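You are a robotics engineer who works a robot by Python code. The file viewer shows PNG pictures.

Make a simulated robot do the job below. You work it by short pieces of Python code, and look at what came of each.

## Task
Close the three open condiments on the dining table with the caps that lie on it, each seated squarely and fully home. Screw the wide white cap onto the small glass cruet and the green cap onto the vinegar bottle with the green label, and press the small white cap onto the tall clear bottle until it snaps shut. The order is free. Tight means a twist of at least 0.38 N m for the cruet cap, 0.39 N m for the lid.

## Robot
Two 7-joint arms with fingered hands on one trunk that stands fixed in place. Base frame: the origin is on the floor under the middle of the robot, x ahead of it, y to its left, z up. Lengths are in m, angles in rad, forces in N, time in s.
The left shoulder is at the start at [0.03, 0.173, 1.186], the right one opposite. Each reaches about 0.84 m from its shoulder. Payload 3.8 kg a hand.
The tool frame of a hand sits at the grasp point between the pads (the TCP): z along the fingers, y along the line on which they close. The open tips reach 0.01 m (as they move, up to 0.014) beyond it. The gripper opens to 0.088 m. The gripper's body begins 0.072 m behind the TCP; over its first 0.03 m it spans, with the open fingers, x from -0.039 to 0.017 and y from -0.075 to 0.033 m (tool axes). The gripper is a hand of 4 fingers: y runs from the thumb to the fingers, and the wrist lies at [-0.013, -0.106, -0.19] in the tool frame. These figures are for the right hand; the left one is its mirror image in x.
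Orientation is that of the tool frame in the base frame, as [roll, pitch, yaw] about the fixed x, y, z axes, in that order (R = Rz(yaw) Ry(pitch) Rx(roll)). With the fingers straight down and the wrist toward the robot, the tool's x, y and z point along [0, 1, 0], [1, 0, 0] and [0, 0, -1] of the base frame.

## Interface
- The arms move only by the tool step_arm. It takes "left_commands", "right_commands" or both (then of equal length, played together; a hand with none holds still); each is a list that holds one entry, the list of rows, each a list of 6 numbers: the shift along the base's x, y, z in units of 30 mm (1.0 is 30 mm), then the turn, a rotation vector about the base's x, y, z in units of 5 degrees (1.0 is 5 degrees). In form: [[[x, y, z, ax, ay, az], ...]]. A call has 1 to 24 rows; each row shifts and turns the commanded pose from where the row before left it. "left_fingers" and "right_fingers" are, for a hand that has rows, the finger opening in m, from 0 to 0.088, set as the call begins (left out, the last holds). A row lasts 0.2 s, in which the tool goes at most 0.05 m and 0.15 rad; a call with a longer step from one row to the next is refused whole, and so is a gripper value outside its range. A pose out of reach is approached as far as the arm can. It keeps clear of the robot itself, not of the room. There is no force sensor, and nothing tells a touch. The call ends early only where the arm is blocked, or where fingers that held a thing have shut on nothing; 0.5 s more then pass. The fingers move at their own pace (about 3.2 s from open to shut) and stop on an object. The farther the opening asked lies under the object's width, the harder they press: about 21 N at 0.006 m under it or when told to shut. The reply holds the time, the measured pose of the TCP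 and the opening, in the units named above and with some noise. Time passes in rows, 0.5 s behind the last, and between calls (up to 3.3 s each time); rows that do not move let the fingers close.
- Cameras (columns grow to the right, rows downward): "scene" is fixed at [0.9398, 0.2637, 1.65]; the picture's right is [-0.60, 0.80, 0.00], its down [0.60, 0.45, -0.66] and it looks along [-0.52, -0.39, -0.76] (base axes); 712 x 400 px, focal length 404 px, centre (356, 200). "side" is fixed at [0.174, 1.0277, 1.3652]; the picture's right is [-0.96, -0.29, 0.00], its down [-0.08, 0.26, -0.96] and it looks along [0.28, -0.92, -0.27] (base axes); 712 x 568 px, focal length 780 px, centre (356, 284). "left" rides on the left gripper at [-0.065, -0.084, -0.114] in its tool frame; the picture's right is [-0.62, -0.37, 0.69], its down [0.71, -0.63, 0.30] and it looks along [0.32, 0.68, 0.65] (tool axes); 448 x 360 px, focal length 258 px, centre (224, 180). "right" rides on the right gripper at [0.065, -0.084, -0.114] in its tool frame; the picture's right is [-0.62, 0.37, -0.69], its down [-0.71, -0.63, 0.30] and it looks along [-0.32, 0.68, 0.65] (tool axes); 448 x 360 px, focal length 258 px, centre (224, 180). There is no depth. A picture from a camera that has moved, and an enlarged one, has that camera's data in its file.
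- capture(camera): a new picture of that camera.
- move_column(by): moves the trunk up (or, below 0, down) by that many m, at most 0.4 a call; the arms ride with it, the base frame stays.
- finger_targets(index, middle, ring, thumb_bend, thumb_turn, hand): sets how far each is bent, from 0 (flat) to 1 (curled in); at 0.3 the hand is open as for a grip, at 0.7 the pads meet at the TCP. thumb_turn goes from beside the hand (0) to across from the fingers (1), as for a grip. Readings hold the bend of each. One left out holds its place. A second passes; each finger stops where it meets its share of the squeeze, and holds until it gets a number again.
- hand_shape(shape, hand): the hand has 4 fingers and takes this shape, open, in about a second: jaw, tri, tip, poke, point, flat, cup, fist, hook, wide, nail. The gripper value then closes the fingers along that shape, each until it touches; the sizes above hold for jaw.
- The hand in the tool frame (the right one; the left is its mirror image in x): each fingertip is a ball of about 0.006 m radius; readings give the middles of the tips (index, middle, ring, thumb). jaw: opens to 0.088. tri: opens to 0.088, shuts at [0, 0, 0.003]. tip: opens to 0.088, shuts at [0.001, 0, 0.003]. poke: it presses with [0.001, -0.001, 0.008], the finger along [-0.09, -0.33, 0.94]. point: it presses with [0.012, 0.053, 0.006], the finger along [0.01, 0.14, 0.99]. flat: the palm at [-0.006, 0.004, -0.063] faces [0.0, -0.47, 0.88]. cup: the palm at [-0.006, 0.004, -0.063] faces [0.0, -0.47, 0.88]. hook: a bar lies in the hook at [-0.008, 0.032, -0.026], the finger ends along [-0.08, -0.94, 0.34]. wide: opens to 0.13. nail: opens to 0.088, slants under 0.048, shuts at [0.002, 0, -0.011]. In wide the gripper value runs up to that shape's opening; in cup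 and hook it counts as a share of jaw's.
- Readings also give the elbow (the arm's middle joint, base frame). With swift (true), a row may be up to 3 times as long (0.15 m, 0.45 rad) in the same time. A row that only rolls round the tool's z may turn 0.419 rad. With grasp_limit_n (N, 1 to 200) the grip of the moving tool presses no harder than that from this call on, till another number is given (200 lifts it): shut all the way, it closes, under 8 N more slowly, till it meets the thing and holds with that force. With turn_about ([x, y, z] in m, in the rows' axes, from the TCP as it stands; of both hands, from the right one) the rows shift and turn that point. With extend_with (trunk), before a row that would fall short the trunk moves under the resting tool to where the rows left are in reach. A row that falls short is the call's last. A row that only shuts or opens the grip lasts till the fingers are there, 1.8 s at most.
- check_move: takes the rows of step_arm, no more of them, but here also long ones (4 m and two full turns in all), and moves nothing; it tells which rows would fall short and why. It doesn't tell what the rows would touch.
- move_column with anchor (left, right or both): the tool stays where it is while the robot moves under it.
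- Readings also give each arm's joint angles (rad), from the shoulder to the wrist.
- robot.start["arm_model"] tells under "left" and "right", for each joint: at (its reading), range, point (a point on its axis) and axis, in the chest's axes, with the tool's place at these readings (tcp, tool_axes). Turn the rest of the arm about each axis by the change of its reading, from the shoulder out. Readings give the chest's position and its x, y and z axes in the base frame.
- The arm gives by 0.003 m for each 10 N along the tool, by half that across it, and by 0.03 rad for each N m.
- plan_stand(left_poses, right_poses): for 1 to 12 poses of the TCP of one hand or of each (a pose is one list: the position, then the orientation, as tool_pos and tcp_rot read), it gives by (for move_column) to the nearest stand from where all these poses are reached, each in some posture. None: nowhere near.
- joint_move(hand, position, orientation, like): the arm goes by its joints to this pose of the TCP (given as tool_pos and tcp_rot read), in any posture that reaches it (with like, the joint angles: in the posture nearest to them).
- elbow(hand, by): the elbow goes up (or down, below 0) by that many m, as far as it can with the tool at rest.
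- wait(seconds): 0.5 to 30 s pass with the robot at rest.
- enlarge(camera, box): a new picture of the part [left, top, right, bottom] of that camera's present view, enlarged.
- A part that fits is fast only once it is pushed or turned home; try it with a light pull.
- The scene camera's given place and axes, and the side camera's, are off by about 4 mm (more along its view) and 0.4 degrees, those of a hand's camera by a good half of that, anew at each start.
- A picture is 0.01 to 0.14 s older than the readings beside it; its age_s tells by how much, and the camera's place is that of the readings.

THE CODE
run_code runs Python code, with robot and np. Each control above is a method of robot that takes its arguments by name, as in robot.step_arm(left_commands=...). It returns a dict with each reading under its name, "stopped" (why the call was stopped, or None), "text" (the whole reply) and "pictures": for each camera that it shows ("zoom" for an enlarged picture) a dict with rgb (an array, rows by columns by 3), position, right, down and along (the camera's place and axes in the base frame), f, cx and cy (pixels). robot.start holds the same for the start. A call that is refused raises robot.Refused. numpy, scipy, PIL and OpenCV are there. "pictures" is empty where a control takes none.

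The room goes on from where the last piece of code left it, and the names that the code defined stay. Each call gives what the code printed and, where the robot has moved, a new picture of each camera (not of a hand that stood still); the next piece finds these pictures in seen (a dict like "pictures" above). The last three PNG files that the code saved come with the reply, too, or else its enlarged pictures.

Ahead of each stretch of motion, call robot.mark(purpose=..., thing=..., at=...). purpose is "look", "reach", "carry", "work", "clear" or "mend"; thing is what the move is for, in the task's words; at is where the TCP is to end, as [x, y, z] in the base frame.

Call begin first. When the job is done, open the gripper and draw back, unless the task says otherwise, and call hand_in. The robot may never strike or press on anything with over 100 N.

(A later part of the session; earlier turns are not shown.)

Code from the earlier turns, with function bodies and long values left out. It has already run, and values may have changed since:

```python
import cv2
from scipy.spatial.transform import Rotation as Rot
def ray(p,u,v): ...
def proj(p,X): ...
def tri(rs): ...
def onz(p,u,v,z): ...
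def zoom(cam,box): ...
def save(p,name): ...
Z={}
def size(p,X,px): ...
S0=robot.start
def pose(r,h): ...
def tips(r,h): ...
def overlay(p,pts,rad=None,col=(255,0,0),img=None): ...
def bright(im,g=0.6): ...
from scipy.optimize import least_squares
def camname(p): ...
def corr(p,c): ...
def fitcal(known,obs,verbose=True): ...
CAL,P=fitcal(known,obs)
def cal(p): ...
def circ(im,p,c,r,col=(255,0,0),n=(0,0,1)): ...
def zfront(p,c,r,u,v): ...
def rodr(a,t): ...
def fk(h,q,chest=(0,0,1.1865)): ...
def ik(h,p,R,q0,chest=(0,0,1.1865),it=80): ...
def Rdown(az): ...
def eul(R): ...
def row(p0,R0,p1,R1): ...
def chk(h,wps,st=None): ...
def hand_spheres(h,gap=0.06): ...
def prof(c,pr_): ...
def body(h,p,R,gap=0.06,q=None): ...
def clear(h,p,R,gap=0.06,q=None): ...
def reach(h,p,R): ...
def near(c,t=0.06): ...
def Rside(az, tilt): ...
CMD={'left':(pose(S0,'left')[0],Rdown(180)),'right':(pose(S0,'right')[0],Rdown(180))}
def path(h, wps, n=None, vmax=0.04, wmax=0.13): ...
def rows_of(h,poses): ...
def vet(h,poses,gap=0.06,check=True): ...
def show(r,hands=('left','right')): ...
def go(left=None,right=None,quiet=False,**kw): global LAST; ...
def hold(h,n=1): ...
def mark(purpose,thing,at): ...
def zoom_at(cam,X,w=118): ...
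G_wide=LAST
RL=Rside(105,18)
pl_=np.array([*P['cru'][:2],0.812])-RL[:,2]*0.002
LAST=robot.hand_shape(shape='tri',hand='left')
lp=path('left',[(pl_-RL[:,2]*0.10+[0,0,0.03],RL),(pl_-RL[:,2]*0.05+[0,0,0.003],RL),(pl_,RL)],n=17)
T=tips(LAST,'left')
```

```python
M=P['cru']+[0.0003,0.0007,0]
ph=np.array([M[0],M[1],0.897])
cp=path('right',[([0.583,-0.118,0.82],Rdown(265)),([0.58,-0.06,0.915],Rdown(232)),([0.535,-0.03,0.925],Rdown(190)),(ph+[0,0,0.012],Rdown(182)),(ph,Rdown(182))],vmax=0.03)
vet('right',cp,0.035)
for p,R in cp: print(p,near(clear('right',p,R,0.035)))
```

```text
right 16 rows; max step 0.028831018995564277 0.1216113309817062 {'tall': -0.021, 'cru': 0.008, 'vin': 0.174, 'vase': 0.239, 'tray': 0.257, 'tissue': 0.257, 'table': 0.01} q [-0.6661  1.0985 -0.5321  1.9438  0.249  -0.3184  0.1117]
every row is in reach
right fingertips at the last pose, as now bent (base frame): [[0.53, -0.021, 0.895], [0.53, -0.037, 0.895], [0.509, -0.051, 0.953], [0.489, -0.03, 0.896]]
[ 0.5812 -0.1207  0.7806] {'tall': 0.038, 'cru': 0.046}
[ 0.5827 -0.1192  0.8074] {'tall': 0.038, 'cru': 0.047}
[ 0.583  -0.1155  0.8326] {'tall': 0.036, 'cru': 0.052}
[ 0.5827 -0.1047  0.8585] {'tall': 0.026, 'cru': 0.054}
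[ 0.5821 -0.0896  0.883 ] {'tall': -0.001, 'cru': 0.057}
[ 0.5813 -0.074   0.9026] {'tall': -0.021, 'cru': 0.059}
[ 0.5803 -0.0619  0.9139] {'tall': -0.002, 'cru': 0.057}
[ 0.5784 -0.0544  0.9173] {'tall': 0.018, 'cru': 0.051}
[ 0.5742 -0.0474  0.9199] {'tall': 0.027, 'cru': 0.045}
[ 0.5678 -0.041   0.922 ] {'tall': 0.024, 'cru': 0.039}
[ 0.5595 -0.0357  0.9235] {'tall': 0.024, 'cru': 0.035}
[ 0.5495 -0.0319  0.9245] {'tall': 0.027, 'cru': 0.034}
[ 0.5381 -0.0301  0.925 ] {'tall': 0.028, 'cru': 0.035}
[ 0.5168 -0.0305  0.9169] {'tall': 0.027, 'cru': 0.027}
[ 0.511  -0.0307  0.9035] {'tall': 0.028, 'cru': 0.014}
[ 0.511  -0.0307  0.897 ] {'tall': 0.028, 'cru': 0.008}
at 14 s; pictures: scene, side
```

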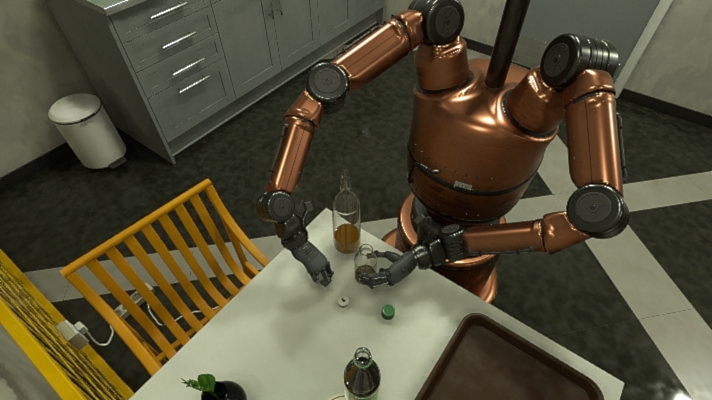

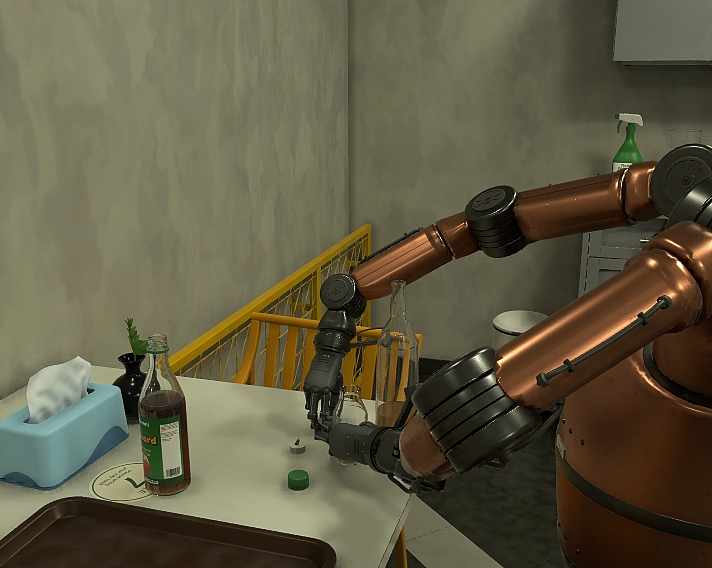

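```python
cp=path('right',[([0.583,-0.12,0.85],Rdown(265)),([0.583,-0.11,0.94],Rdown(263)),([0.57,-0.065,0.968],Rdown(232)),([0.525,-0.033,0.945],Rdown(190)),(ph+[0,0,0.016],Rdown(182)),(ph,Rdown(182))],vmax=0.035)
vet('right',cp,0.035)
m=min(clear('right',p,R,0.035)['tall'] for p,R in cp);print(m)
if m>0.024:
    mark('carry','wide white cap',[M[0],M[1],0.885])
    r=go(right=cp)
    for cam,w in(('side',118),('left',150),('right',150)):
        z=zoom_at(cam,M+[0,0,0.008],w);Z['c1_'+cam]=z;save(bright(z['rgb'],0.7),cam+'_o.png')
```

```text
right 19 rows; max step 0.03778079604802137 0.1230629064281578 {'tall': 0.028, 'cru': 0.008, 'vin': 0.196, 'vase': 0.246, 'tray': 0.257, 'tissue': 0.272, 'table': 0.011} q [-0.6975  1.1157 -0.5711  1.9439  0.1645 -0.3112  0.2232]
every row is in reach
right fingertips at the last pose, as now bent (base frame): [[0.53, -0.021, 0.895], [0.531, -0.037, 0.895], [0.509, -0.051, 0.953], [0.489, -0.031, 0.896]]
0.028
t 18.5 stopped None chest z 1.1865
right pos [ 0.5122 -0.0291  0.898 ] err mm [1.2 1.6 1. ] rot err mrad [ 0.1 -1.6  0.3] gap 0.0262
   bend [0.58, 0.58, 1.0, 0.55, 1.0] tips [[0.0071, 0.0189, 0.003], [-0.0087, 0.0189, 0.0038], [-0.0195, -0.0035, -0.0554], [0.0018, -0.0224, 0.0019]] 
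   q [-0.709, 1.117, -0.585, 1.944, 0.134, -0.311, 0.258] elbow [0.272, -0.0434, 1.3576]
at 19 s; pictures: scene, right, side, side_o.png, left_o.png, right_o.png
```

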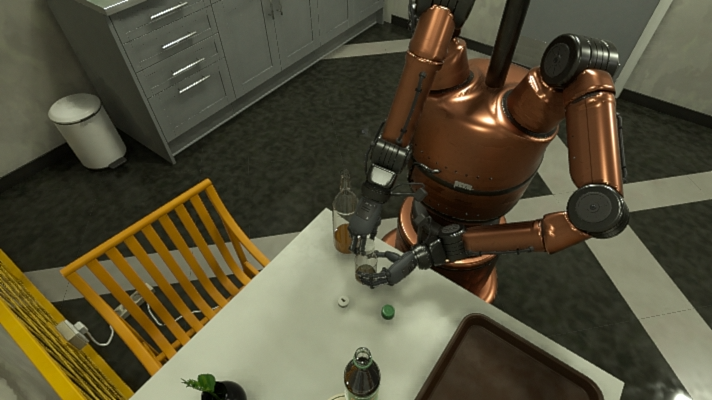

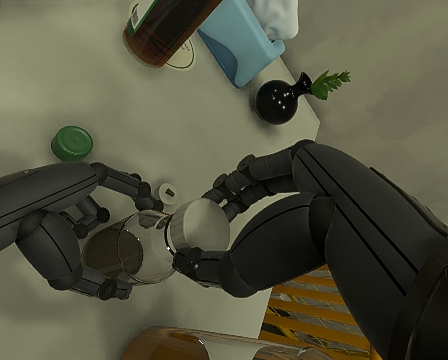

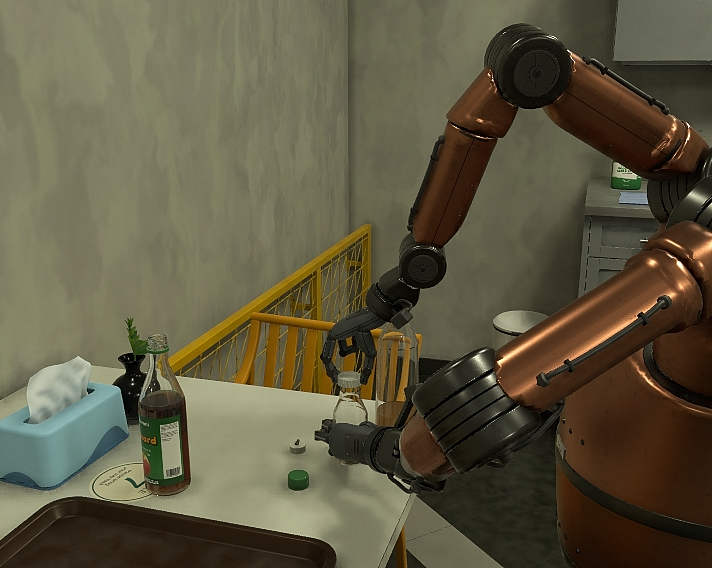

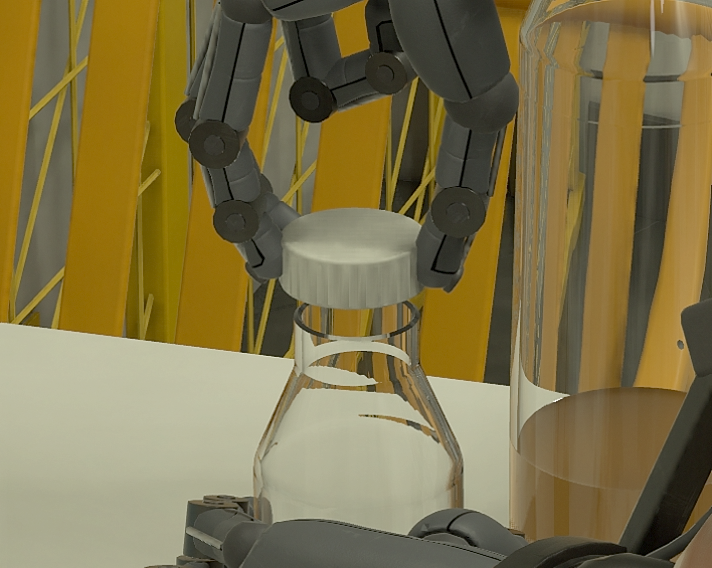

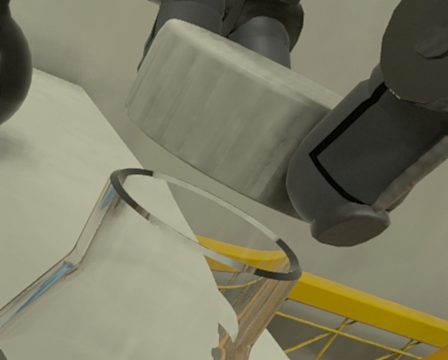

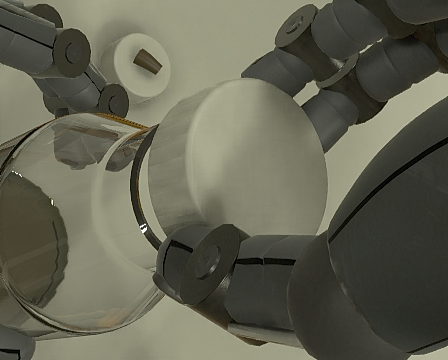

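```python
def up(p,s=2):
    q=dict(p);q['rgb']=cv2.resize(p['rgb'],None,fx=s,fy=s,interpolation=cv2.INTER_CUBIC);q['f']=p['f']*s;q['cx']=p['cx']*s;q['cy']=p['cy']*s;return q
def now():
    global LAST
    r=robot.capture(camera='scene')
    if 'right_tool_pos' in r: LAST=r
    return r
r=now();print(r.keys());show(LAST)
pR,RR=pose(LAST,'right');p0,R0=pose(G_wide,'right')
ctop=pR+RR@(R0.T@(P['wide']-p0));print(ctop,M)
for cam,w,s in(('side',50,1),('left',130,2),('right',110,2)):
    z=up(zoom_at(cam,M+[0,0,0.01],w),s);Z['c1_'+cam]=z;q=cal(z);im=bright(z['rgb'],0.8)
    circ(im,q,M,0.016);circ(im,q,ctop,0.0183,(0,0,255));circ(im,q,ctop-[0,0,0.0122],0.0183,(0,0,255))
    save(im,cam+'_o.png')
```

```text
dict_keys(['stopped', 'text', 'taken', 'pictures'])
t 18.5 stopped None chest z 1.1865
left pos [ 0.51   -0.0289  0.8132] err mm [-0.3  0.7  0.6] rot err mrad [1.9 3.  3.2] gap 0.0428
   bend [0.49, 0.48, 1.0, 0.55, 1.0] tips [[-0.0076, 0.0287, 0.0038], [0.0079, 0.0303, 0.0025], [0.0218, -0.0037, -0.0551], [0.0001, -0.0294, 0.0021]] 
   q [0.777, 1.721, 0.592, 1.686, -0.913, -0.691, 0.44] elbow [0.2664, 0.3408, 1.0422]
right pos [ 0.5122 -0.0291  0.898 ] err mm [1.2 1.6 1. ] rot err mrad [ 0.1 -1.6  0.3] gap 0.0262
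   bend [0.58, 0.58, 1.0, 0.55, 1.0] tips [[0.0071, 0.0189, 0.003], [-0.0087, 0.0189, 0.0038], [-0.0195, -0.0035, -0.0554], [0.0018, -0.0224, 0.0019]] 
   q [-0.709, 1.117, -0.585, 1.944, 0.134, -0.311, 0.258] elbow [0.272, -0.0434, 1.3576]
[ 0.5126 -0.029   0.8976] [ 0.511  -0.0307  0.8772]
at 19 s; pictures: side_o.png, left_o.png, right_o.png
```

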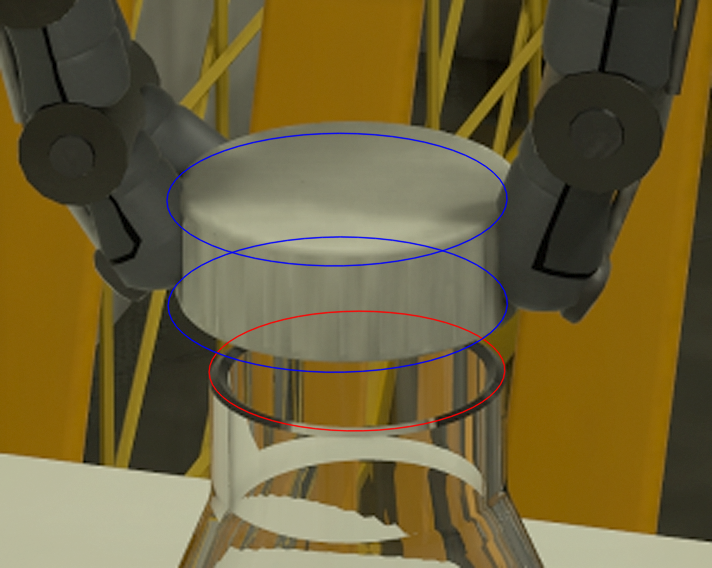

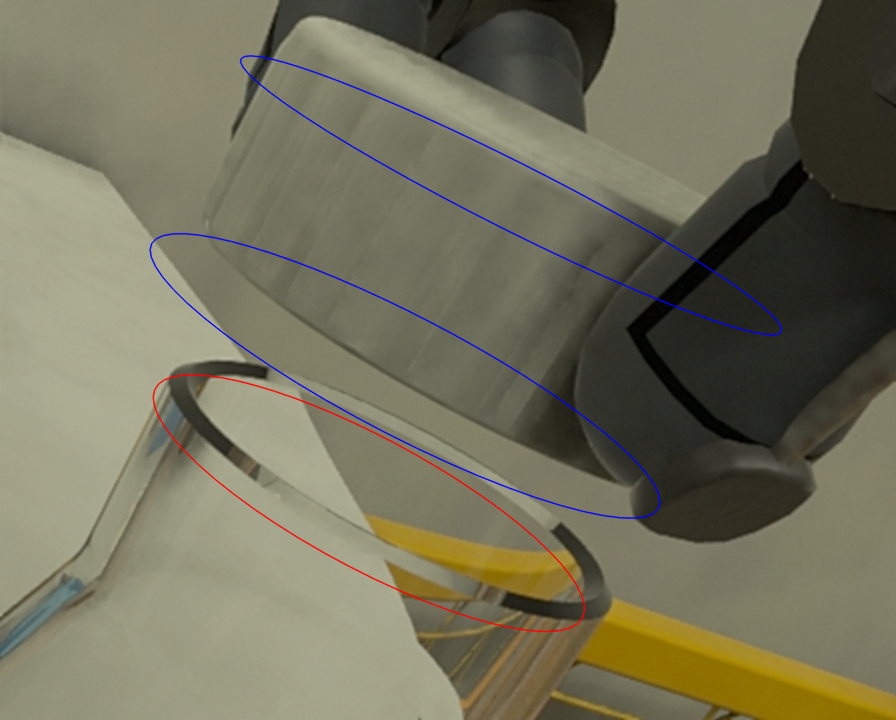

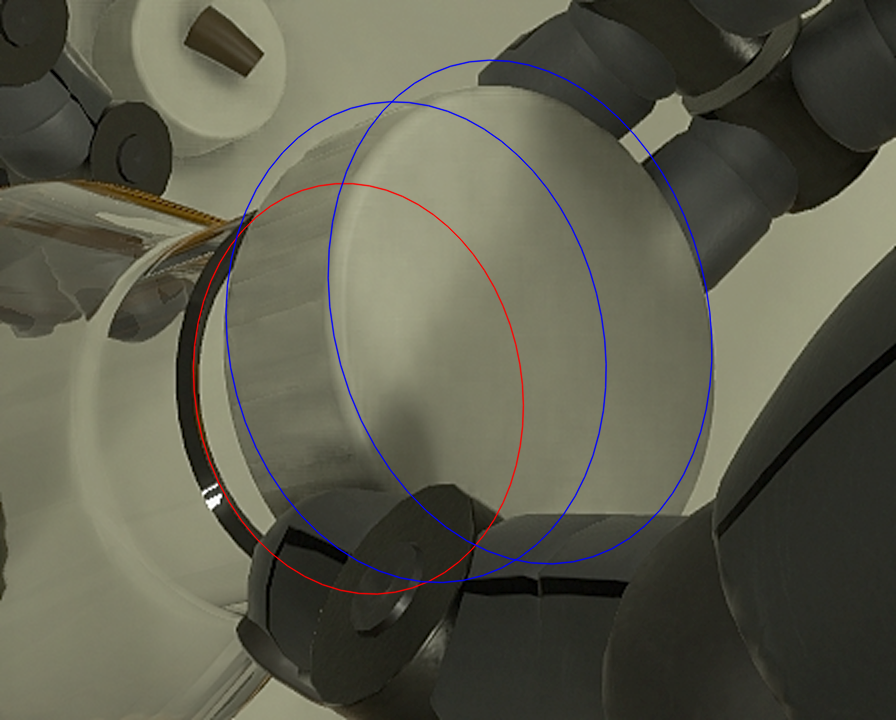

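```python
CAMT={}
for h in('left','right'):
    p,R=pose(S0,h);c=S0['pictures'][h];CAMT[h]=(R.T@(c['position']-p),R.T@np.column_stack([c['right'],c['down'],c['along']]))
def tcp_from(h,c):
    R=Rot.from_matrix(np.column_stack([c['right'],c['down'],c['along']])@CAMT[h][1].T).as_matrix();return c['position']-R@CAMT[h][0],R
print(tcp_from('right',Z['c1_right'])[0],tcp_from('left',Z['c1_left'])[0])
def cdist(q,c,n,r,pts):
    n=np.array(n,float);n/=np.linalg.norm(n);a=np.cross([0,1,0],n);a/=np.linalg.norm(a);b=np.cross(n,a)
    t=np.linspace(0,2*np.pi,721);uv=proj(q,np.array(c)+r*(np.outer(np.cos(t),a)+np.outer(np.sin(t),b)));out=[]
    for p in np.array(pts,float):
        i=np.argmin(np.linalg.norm(uv[:-1]-p,axis=1));tg=uv[i+1]-uv[i];tg/=np.linalg.norm(tg);out.append(tg[0]*(p-uv[i])[1]-tg[1]*(p-uv[i])[0])
    return np.array(out)*((np.array(c)-q['position'])@q['along'])/q['f']
def fitpair(E,m0,c0,rm,rc,hc,fil=0.0003):
    cams=[k for k in E if camname(Z[k])=='hand']
    def unpack(x):
        Q={k:(corr(Z[k],np.r_[x[13+3*cams.index(k):16+3*cams.index(k)],0,0,0]) if k in cams else cal(Z[k])) for k in E}
        return x[:3],np.r_[x[3:5],1],x[5:8],np.r_[x[8:10],1],x[10],x[11],x[12],Q
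    def res(x):
        m,mn,c,cn,rm_,rc_,hc_,Q=unpack(x);r=[*((m-m0)/0.002),*(x[3:5]/0.05),*(x[8:10]/0.08),(rm_-rm)/0.0002,(rc_-rc)/0.0003,(hc_-hc)/0.0004,*(x[13:]/0.0015)]
        for k,e in E.items():
            if 'm' in e:r+=list(cdist(Q[k],m,mn,rm_,e['m'])/0.0002)
            if 'b' in e:r+=list(cdist(Q[k],c,cn,rc_,e['b'])/0.0002)
            if 't' in e:r+=list(cdist(Q[k],c+cn/np.linalg.norm(cn)*(hc_-fil),cn,rc_-fil,e['t'])/0.0003)
        return np.array(r)
    s=least_squares(res,np.r_[m0,0,0,c0,0,0,rm,rc,hc,np.zeros(3*len(cams))],x_scale=0.001,diff_step=None)
    sd=np.sqrt(np.diag(np.linalg.inv(s.jac.T@s.jac)));x=s.x
    print('cost',round(s.cost,1),'n',len(s.fun),'\nmouth',x[:3],'tilt',x[3:5],sd[3:5],'\ncap bottom',x[5:8],'tilt',x[8:10],sd[8:10],'\nsizes',x[10:13],'cam offs',x[13:],'\ncap-mouth mm',(x[5:8]-x[:3])*1000)
    return unpack(x)
E={'c1_side':{'m':[(209,372),(505,372),(357,432),(260,417),(455,416),(222,346),(492,346)],'b':[(345,361),(250,348),(200,322),(440,350),(490,325),(180,292)],'t':[(345,121),(250,134),(200,158),(440,133),(490,155)]},
'c1_left':{'m':[(168,385),(215,361),(265,367),(560,523),(611,595),(570,619),(503,608),(225,457),(185,420)],'b':[(207,228),(290,311),(400,383),(510,439),(620,483)],'t':[(310,16),(440,58),(590,132),(700,195)]},
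'c1_right':{'m':[(176,380),(185,300),(215,240),(200,490),(248,552)],'b':[(225,340),(240,440),(278,515),(245,230),(310,150)],'t':[(490,86),(620,138),(705,292),(714,380),(688,512)]}}
F1=fitpair(E,M,ctop-[0,0,0.0122],0.016,0.018,0.0122)
```

```text
[ 0.5121 -0.0321  0.8973] [ 0.5087 -0.0297  0.8123]
cost 15.0 n 67 
mouth [ 0.5106 -0.0292  0.8776] tilt [-0.      0.0047] [0.0064 0.0067] 
cap bottom [ 0.5113 -0.0289  0.8872] tilt [-0.0154  0.0027] [0.0079 0.0087] 
sizes [0.016  0.0181 0.0125] cam offs [ 0.0024  0.0007 -0.0018  0.0014  0.0002 -0.0005] 
cap-mouth mm [0.7446 0.2272 9.535 ]
at 19 s; pictures: none, as the robot has not moved
```

```python
p1=CMD['right'][0]+[-0.0007,-0.0002,-0.006];p2=p1+[0,0,-0.010]
r=go(right=path('right',[(p1,Rdown(182)),(p2,Rdown(182))],vmax=0.004))
def look(tag,X,cams=(('side',50,1),('left',130,2)),circles=()):
    for cam,w,s in cams:
        z=up(zoom_at(cam,X,w),s);Z[tag+'_'+cam]=z;im=bright(z['rgb'],0.8)
        q=cal(z) if cam in('side','scene') else corr(z,np.r_[HOFF[cam],0,0,0])
        for c,rr,col in circles: circ(im,q,c,rr,col)
        save(im,cam+'_o.png')
HOFF={'left':np.array([0.0024,0.0007,-0.0018]),'right':np.array([0.0014,0.0002,-0.0005])}
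Mc=F1[0].copy();cb=F1[2]+[-0.0007,-0.0002,-0.016]
look('c2',M+[0,0,0.01],circles=[(Mc,0.016,(255,0,0)),(cb,0.0181,(0,0,255))])
```

```text
t 20.1 stopped None chest z 1.1865
right pos [ 0.5119 -0.0288  0.8809] err mm [ 1.6  2.1 -0.1] rot err mrad [ 0.1 -1.6  0.3] gap 0.0251
   bend [0.57, 0.58, 1.0, 0.55, 1.0] tips [[0.0069, 0.0197, 0.0039], [-0.0087, 0.0189, 0.0038], [-0.0195, -0.0035, -0.0554], [0.0011, -0.0219, 0.0008]] 
   q [-0.691, 1.159, -0.571, 1.93, 0.141, -0.34, 0.264] elbow [0.2773, -0.0372, 1.3426]
at 20 s; pictures: scene, right, side, side_o.png, left_o.png
```

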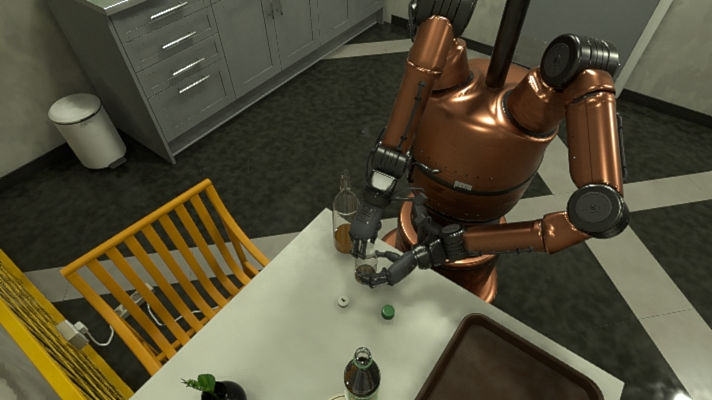

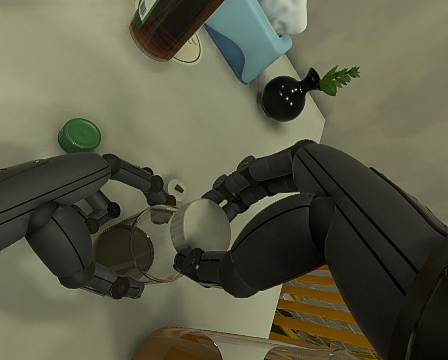

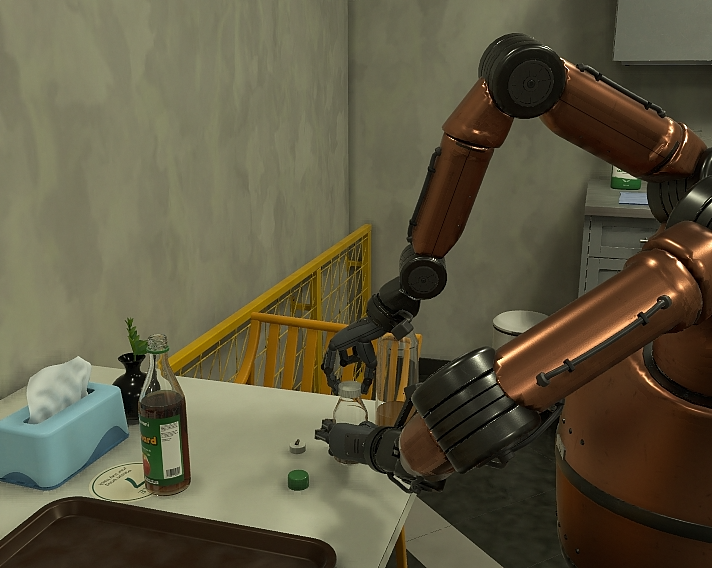

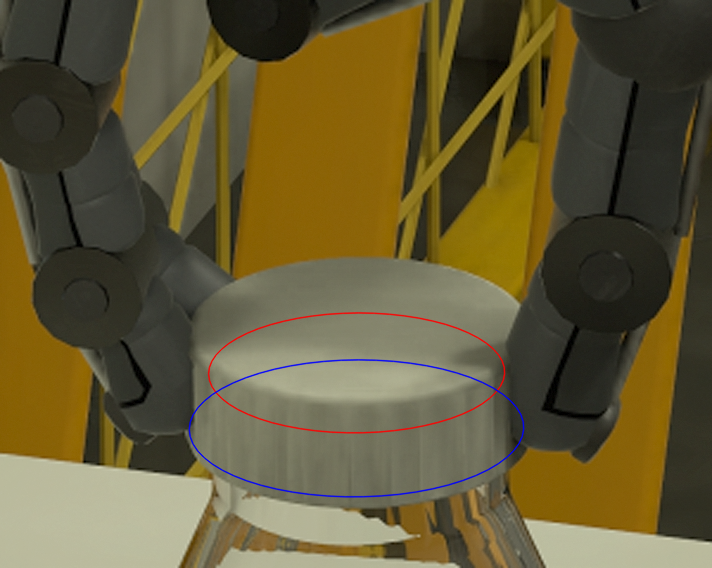

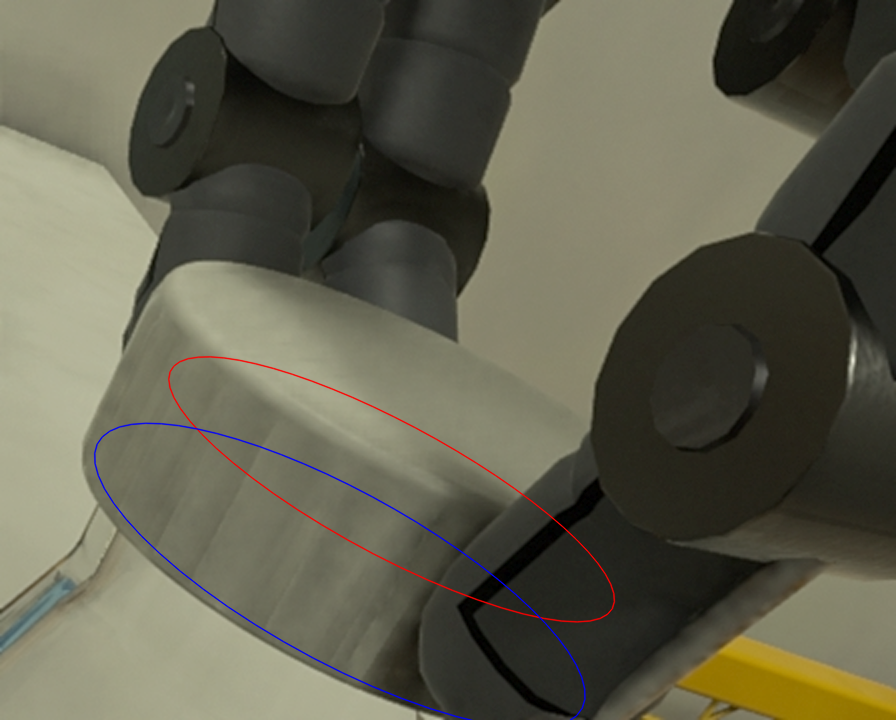

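```python
p3=CMD['right'][0]+[0,-0.0003,-0.0025]
r=go(right=[(p3,Rdown(182))]);show(LAST,['left'])
look('c3',M+[0,0,0.01],circles=[(Mc,0.016,(255,0,0)),(cb-[0,0,0.0032],0.0181,(0,0,255))])
```

```text
t 20.7 stopped None chest z 1.1866
right pos [ 0.5118 -0.03    0.881 ] err mm [1.5 1.2 2.5] rot err mrad [ 0.3 -8.6  1.3] gap 0.0251
   bend [0.57, 0.58, 1.0, 0.55, 1.0] tips [[0.0072, 0.0189, 0.0046], [-0.0087, 0.0189, 0.0038], [-0.0195, -0.0035, -0.0554], [0.0002, -0.0225, 0.0021]] 
   q [-0.688, 1.161, -0.571, 1.93, 0.141, -0.346, 0.264] elbow [0.2805, -0.04, 1.3412]
t 20.7 stopped None chest z 1.1866
left pos [ 0.5101 -0.0291  0.8133] err mm [-0.2  0.5  0.7] rot err mrad [1.  6.3 2.7] gap 0.0425
   bend [0.49, 0.48, 1.0, 0.55, 1.0] tips [[-0.0076, 0.0287, 0.0038], [0.0066, 0.0301, 0.0037], [0.0217, -0.003, -0.0547], [0.0001, -0.0294, 0.0021]] 
   q [0.777, 1.719, 0.592, 1.686, -0.909, -0.688, 0.44] elbow [0.2664, 0.3408, 1.0422]
at 21 s; pictures: scene, side, side_o.png, left_o.png
```

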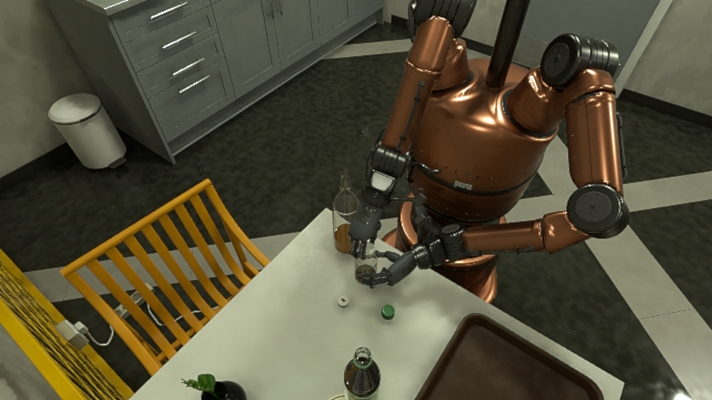

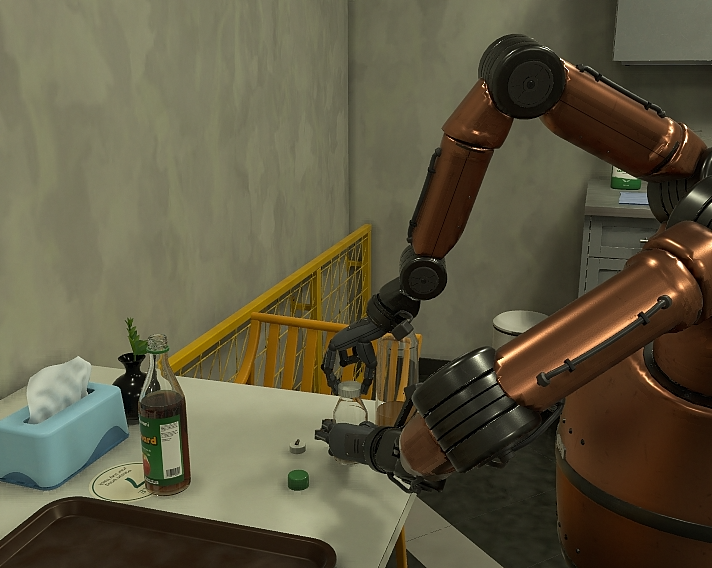

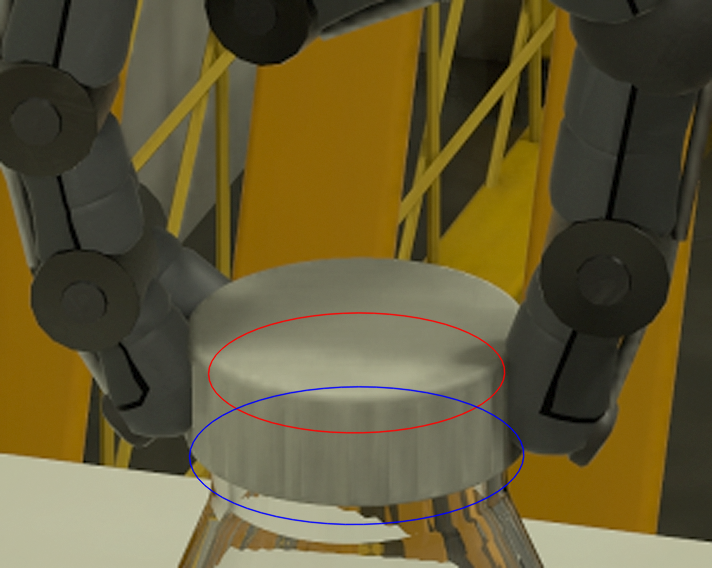

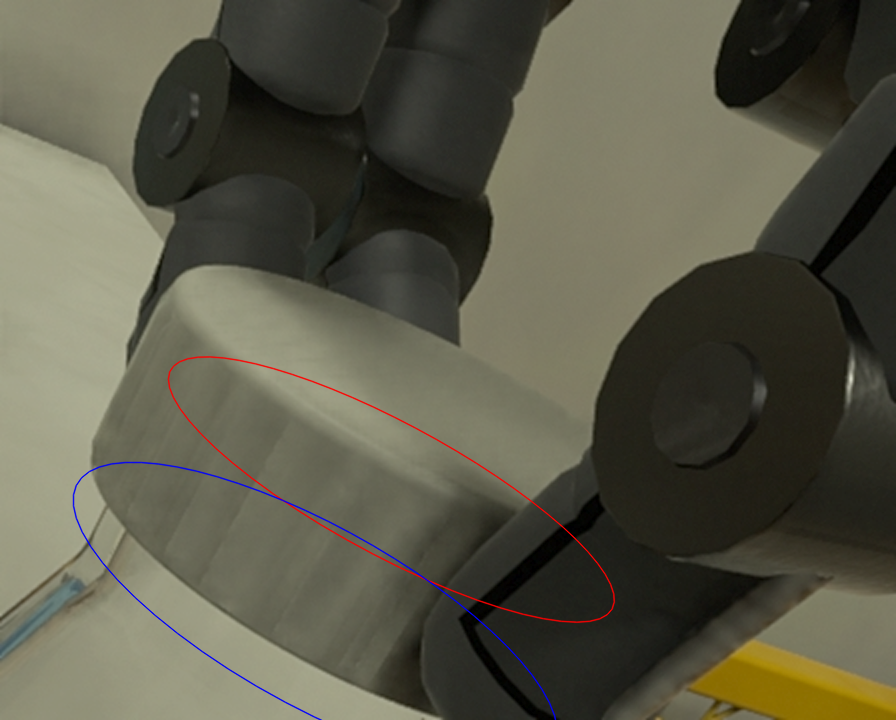

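```python
def turn_path(c,off,az0,az1,z1,step=8.0,blend=45):
    n=int(np.ceil(abs(az1-az0)/step+1.2));k=np.arange(n)+0.5;v=np.minimum(1,np.minimum(k/1.1,(n-k)/1.1));u=np.cumsum(v)/v.sum()
    p0=CMD['right'][0];f=lambda a:np.r_[c[:2],0]-Rdown(a)@np.r_[off,0]
    e0=np.r_[(p0-f(az0))[:2],0];out=[]
    for s in u:
        a=az0+(az1-az0)*s;p=f(a)+e0*max(0,1-abs(a-az0)/blend);p[2]=p0[2]+(z1-p0[2])*s;out.append((p,Rdown(a)))
    return out
CC=np.array([0.5103,-0.0310]);OFF=np.array([-0.0008,-0.001])
tp=turn_path(CC,OFF,182,-45,0.8775)
q=np.array(LAST['right_joint angles']);ql=np.array(LAST['left_joint angles']);CL,rL=body('left',*CMD['left'],0.05,ql)
for p,R in tp:
    q,e=ik('right',p,R,q);C,rr=body('right',p,R,0.03,q)
    print(np.round(q,2),fk('right',q)[2][3],clear('right',p,R,0.03,q)['tall'],round((np.linalg.norm(C[:,None]-CL[None],axis=2)-rr[:,None]-rL[None]).min(),3))
print(robot.check_move(right_commands=[rows_of('right',tp[1::2])])['text'])
```

```text
[-0.72  1.19 -0.6   1.92  0.21 -0.32  0.29] [ 0.276  -0.0271  1.3389] 0.03 0.038
[-0.81  1.25 -0.67  1.9   0.36 -0.25  0.34] [ 0.2629 -0.0005  1.3314] 0.038 0.039
[-0.9   1.32 -0.75  1.87  0.52 -0.15  0.41] [0.2473 0.0272 1.3195] 0.042 0.04
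[-0.99  1.41 -0.85  1.83  0.66 -0.02  0.48] [0.229  0.0554 1.3013] 0.04 0.04
[-1.07  1.52 -0.96  1.78  0.77  0.14  0.59] [0.2095 0.0814 1.2757] 0.037 0.039
[-1.13  1.63 -1.07  1.72  0.83  0.32  0.73] [0.1933 0.1001 1.2467] 0.032 0.039
[-1.17  1.73 -1.16  1.66  0.85  0.49  0.88] [0.1841 0.1097 1.2212] 0.027 0.039
[-1.17  1.8  -1.23  1.59  0.85  0.64  1.04] [0.1818 0.1126 1.2018] 0.023 0.04
[-1.16  1.84 -1.28  1.52  0.83  0.78  1.19] [0.1847 0.1114 1.1878] 0.02 0.04
[-1.13  1.88 -1.33  1.44  0.82  0.91  1.34] [0.1915 0.1075 1.1779] 0.019 0.04
[-1.09  1.89 -1.36  1.36  0.81  1.04  1.47] [0.2009 0.1016 1.1709] 0.018 0.038
[-1.04  1.9  -1.39  1.28  0.8   1.16  1.6 ] [0.2123 0.0938 1.166 ] 0.019 0.037
[-0.99  1.91 -1.41  1.19  0.8   1.27  1.73] [0.225  0.0844 1.1625] 0.022 0.035
[-0.93  1.9  -1.43  1.11  0.8   1.38  1.86] [0.2384 0.0734 1.1599] 0.025 0.034
[-0.87  1.9  -1.44  1.02  0.81  1.48  1.99] [0.2521 0.0609 1.1578] 0.028 0.033
[-0.81  1.89 -1.45  0.93  0.83  1.57  2.12] [0.2656 0.047  1.1559] 0.029 0.033
[-0.74  1.88 -1.45  0.84  0.85  1.66  2.26] [0.2786 0.0319 1.1539] 0.027 0.033
[-0.68  1.87 -1.45  0.75  0.88  1.73  2.4 ] [0.2907 0.0159 1.1517] 0.027 0.033
[-0.62  1.85 -1.44  0.67  0.91  1.79  2.54] [ 0.3016 -0.0006  1.1493] 0.027 0.034
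[-0.56  1.84 -1.42  0.59  0.96  1.85  2.68] [ 0.3109 -0.0168  1.1468] 0.028 0.035
[-0.5   1.83 -1.41  0.54  1.    1.88  2.83] [ 0.3183 -0.0316  1.1447] 0.03 0.034
[-0.46  1.82 -1.38  0.5   1.05  1.9   2.96] [ 0.3237 -0.0434  1.1436] 0.033 0.033
[-0.5   1.9  -1.7   0.62  1.42  1.98  2.97] [ 0.3159 -0.0306  1.133 ] 0.037 0.033
[-0.56  1.92 -1.72  0.8   1.49  1.98  2.97] [ 0.3074 -0.0144  1.1342] 0.041 0.033
[-0.6   1.93 -1.72  0.95  1.55  1.98  2.97] [ 0.3003 -0.0021  1.1355] 0.045 0.033
[-0.64  1.93 -1.7   1.09  1.6   1.98  2.97] [0.2946 0.0069 1.1373] 0.049 0.034
[-0.74  1.77 -1.37  1.12  1.34  1.79  2.97] [0.2865 0.0246 1.1848] 0.053 0.032
[-0.81  1.76 -1.37  1.16  1.4   1.78  2.97] [0.2719 0.0421 1.1939] 0.057 0.031
[-0.87  1.74 -1.37  1.24  1.46  1.77  2.97] [0.2604 0.0538 1.2045] 0.044 0.03
[-0.89  1.73 -1.37  1.29  1.49  1.76  2.97] [0.2573 0.0565 1.2096] 0.038 0.029
every row is in reach
right fingertips at the last pose, as now bent (base frame): [[0.491, -0.021, 0.874], [0.502, -0.011, 0.875], [0.526, -0.017, 0.933], [0.525, -0.045, 0.876]]
at 21 s; pictures: scene, side
```

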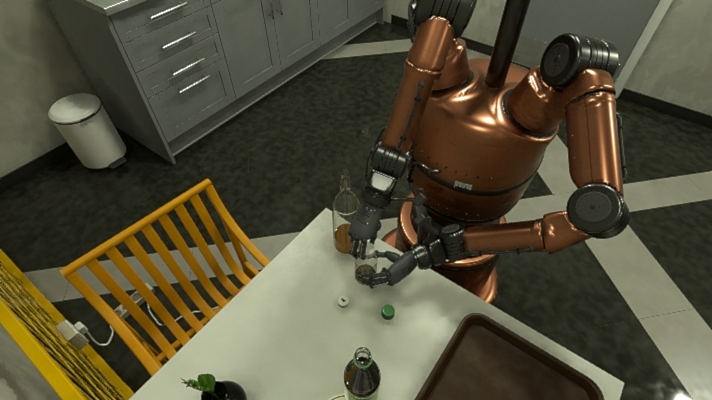

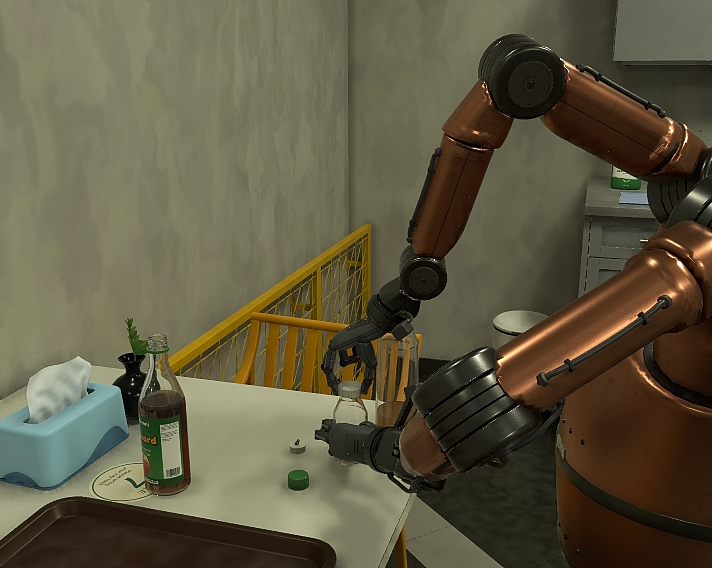

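```python
tp=turn_path(CC,OFF,182,22,0.8780)
mark('work','wide white cap',tp[-1][0])
r=go(right=tp);show(LAST,['left'])
look('c4',M+[0,0,0.0],circles=[(Mc,0.016,(255,0,0)),(cb-[0,0,0.0009],0.0181,(0,0,255))])
```

```text
t 25.4 stopped None chest z 1.1866
right pos [ 0.51   -0.0308  0.8794] err mm [0.3 1.3 1.4] rot err mrad [-3.  -0.6  1.8] gap 0.0262
   bend [0.59, 0.59, 1.0, 0.55, 1.0] tips [[0.0056, 0.02, 0.0029], [-0.0066, 0.02, 0.0027], [-0.0195, -0.0035, -0.0554], [0.0006, -0.0222, 0.0017]] 
   q [-0.503, 1.787, -1.255, 0.543, 0.846, 1.847, 2.843] elbow [0.3183, -0.032, 1.154]
t 25.4 stopped None chest z 1.1866
left pos [ 0.5104 -0.0293  0.8131] err mm [0.1 0.3 0.5] rot err mrad [1.4 4.8 2.5] gap 0.0423
   bend [0.48, 0.48, 1.0, 0.55, 0.99] tips [[-0.0076, 0.0287, 0.0038], [0.0066, 0.0301, 0.0037], [0.0217, -0.003, -0.0547], [-0.0005, -0.0287, 0.002]] 
   q [0.775, 1.721, 0.592, 1.684, -0.911, -0.688, 0.44] elbow [0.2678, 0.3407, 1.0441]
at 25 s; pictures: scene, right, side, side_o.png, left_o.png
```

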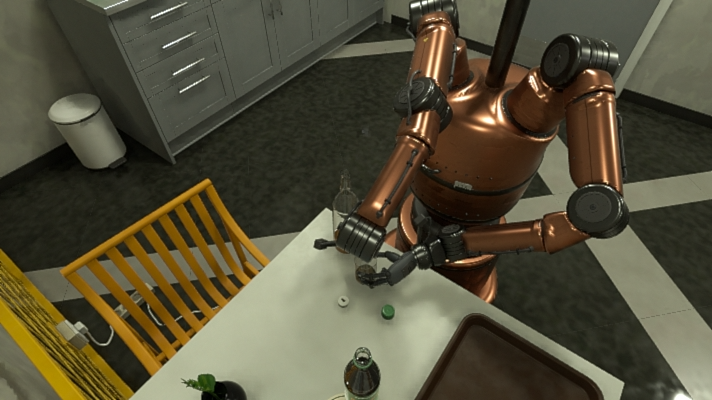

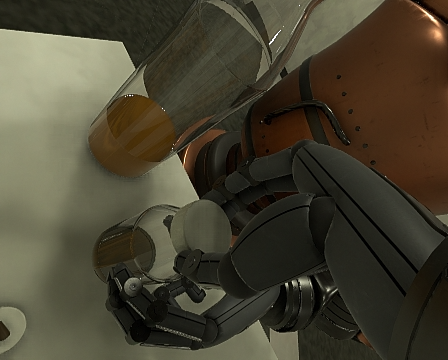

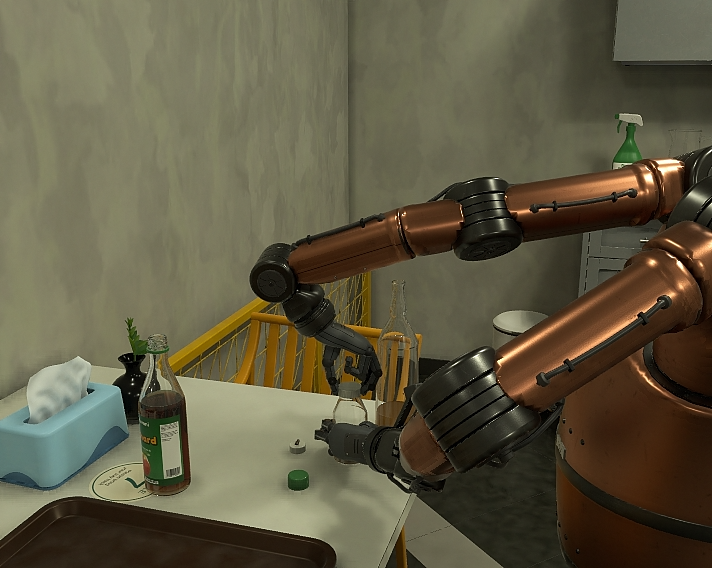

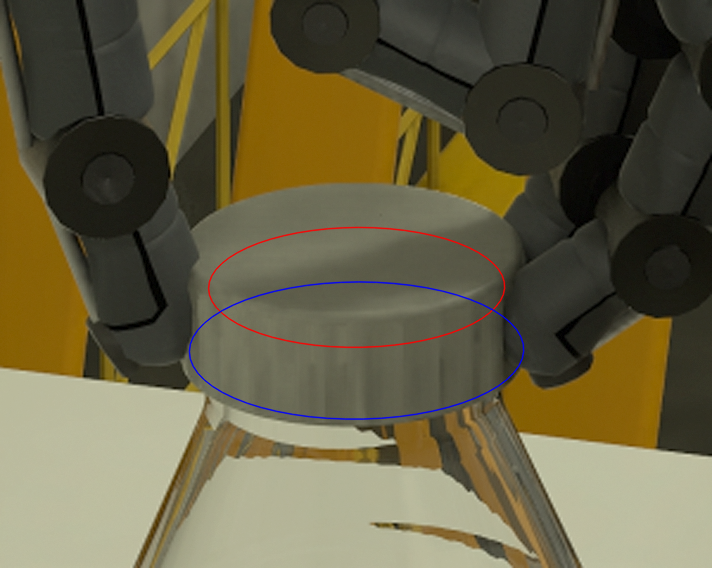

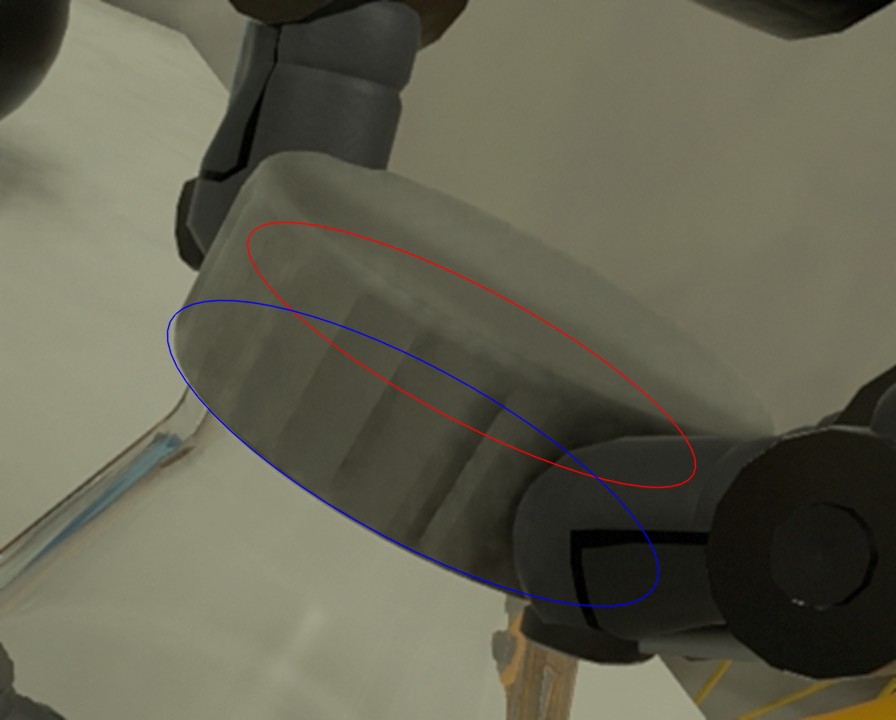

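```python
def roll_path(az0,az1,step=14.0):
    n=int(np.ceil(abs(az1-az0)/step+1.5));k=np.arange(n)+0.5;v=np.minimum(1,np.minimum(k/1.5,(n-k)/1.5));u=np.cumsum(v)/v.sum()
    return [(CMD['right'][0].copy(),Rdown(az0+(az1-az0)*s)) for s in u]
pn=np.r_[CC+[-0.0004,-0.0006],0.8792]-Rdown(182)@np.r_[OFF,0]
mark('work','wide white cap',pn)
r=go(right=hold('right'),right_fingers=0.047)
r=go(right=roll_path(22,182)+[(pn,Rdown(182))])
look('c5',M+[0,0,0.0],cams=(('side',70,1),('left',130,2),('right',110,2)),circles=[(cb-[0,0,0.0009],0.0181,(0,0,255))])
```

```text
t 26.6 stopped None chest z 1.1866
right pos [ 0.5095 -0.0313  0.8789] err mm [-0.2  0.8  0.9] rot err mrad [-3.8  1.3  0.8] gap 0.0478
   bend [0.48, 0.48, 0.96, 0.48, 1.0] tips [[0.0073, 0.0304, 0.0029], [-0.0073, 0.0302, 0.0037], [-0.0206, -0.0063, -0.0465], [0.0003, -0.0314, 0.0021]] 
   q [-0.506, 1.787, -1.255, 0.553, 0.846, 1.843, 2.838] elbow [0.3167, -0.0319, 1.154]
t 29.9 stopped None chest z 1.1869
right pos [ 0.5104 -0.0288  0.8804] err mm [-0.5  2.   1.2] rot err mrad [-1.9 -2.7  2.3] gap 0.0471
   bend [0.48, 0.49, 0.95, 0.48, 1.0] tips [[0.0082, 0.0288, 0.0023], [-0.0072, 0.0287, 0.0027], [-0.0206, -0.0063, -0.0465], [0.0003, -0.0314, 0.0021]] 
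   q [-0.728, 1.187, -0.618, 1.927, 0.047, -0.335, 0.393] elbow [0.2784, -0.026, 1.3382]
at 30 s; pictures: scene, right, side, side_o.png, left_o.png, right_o.png
```

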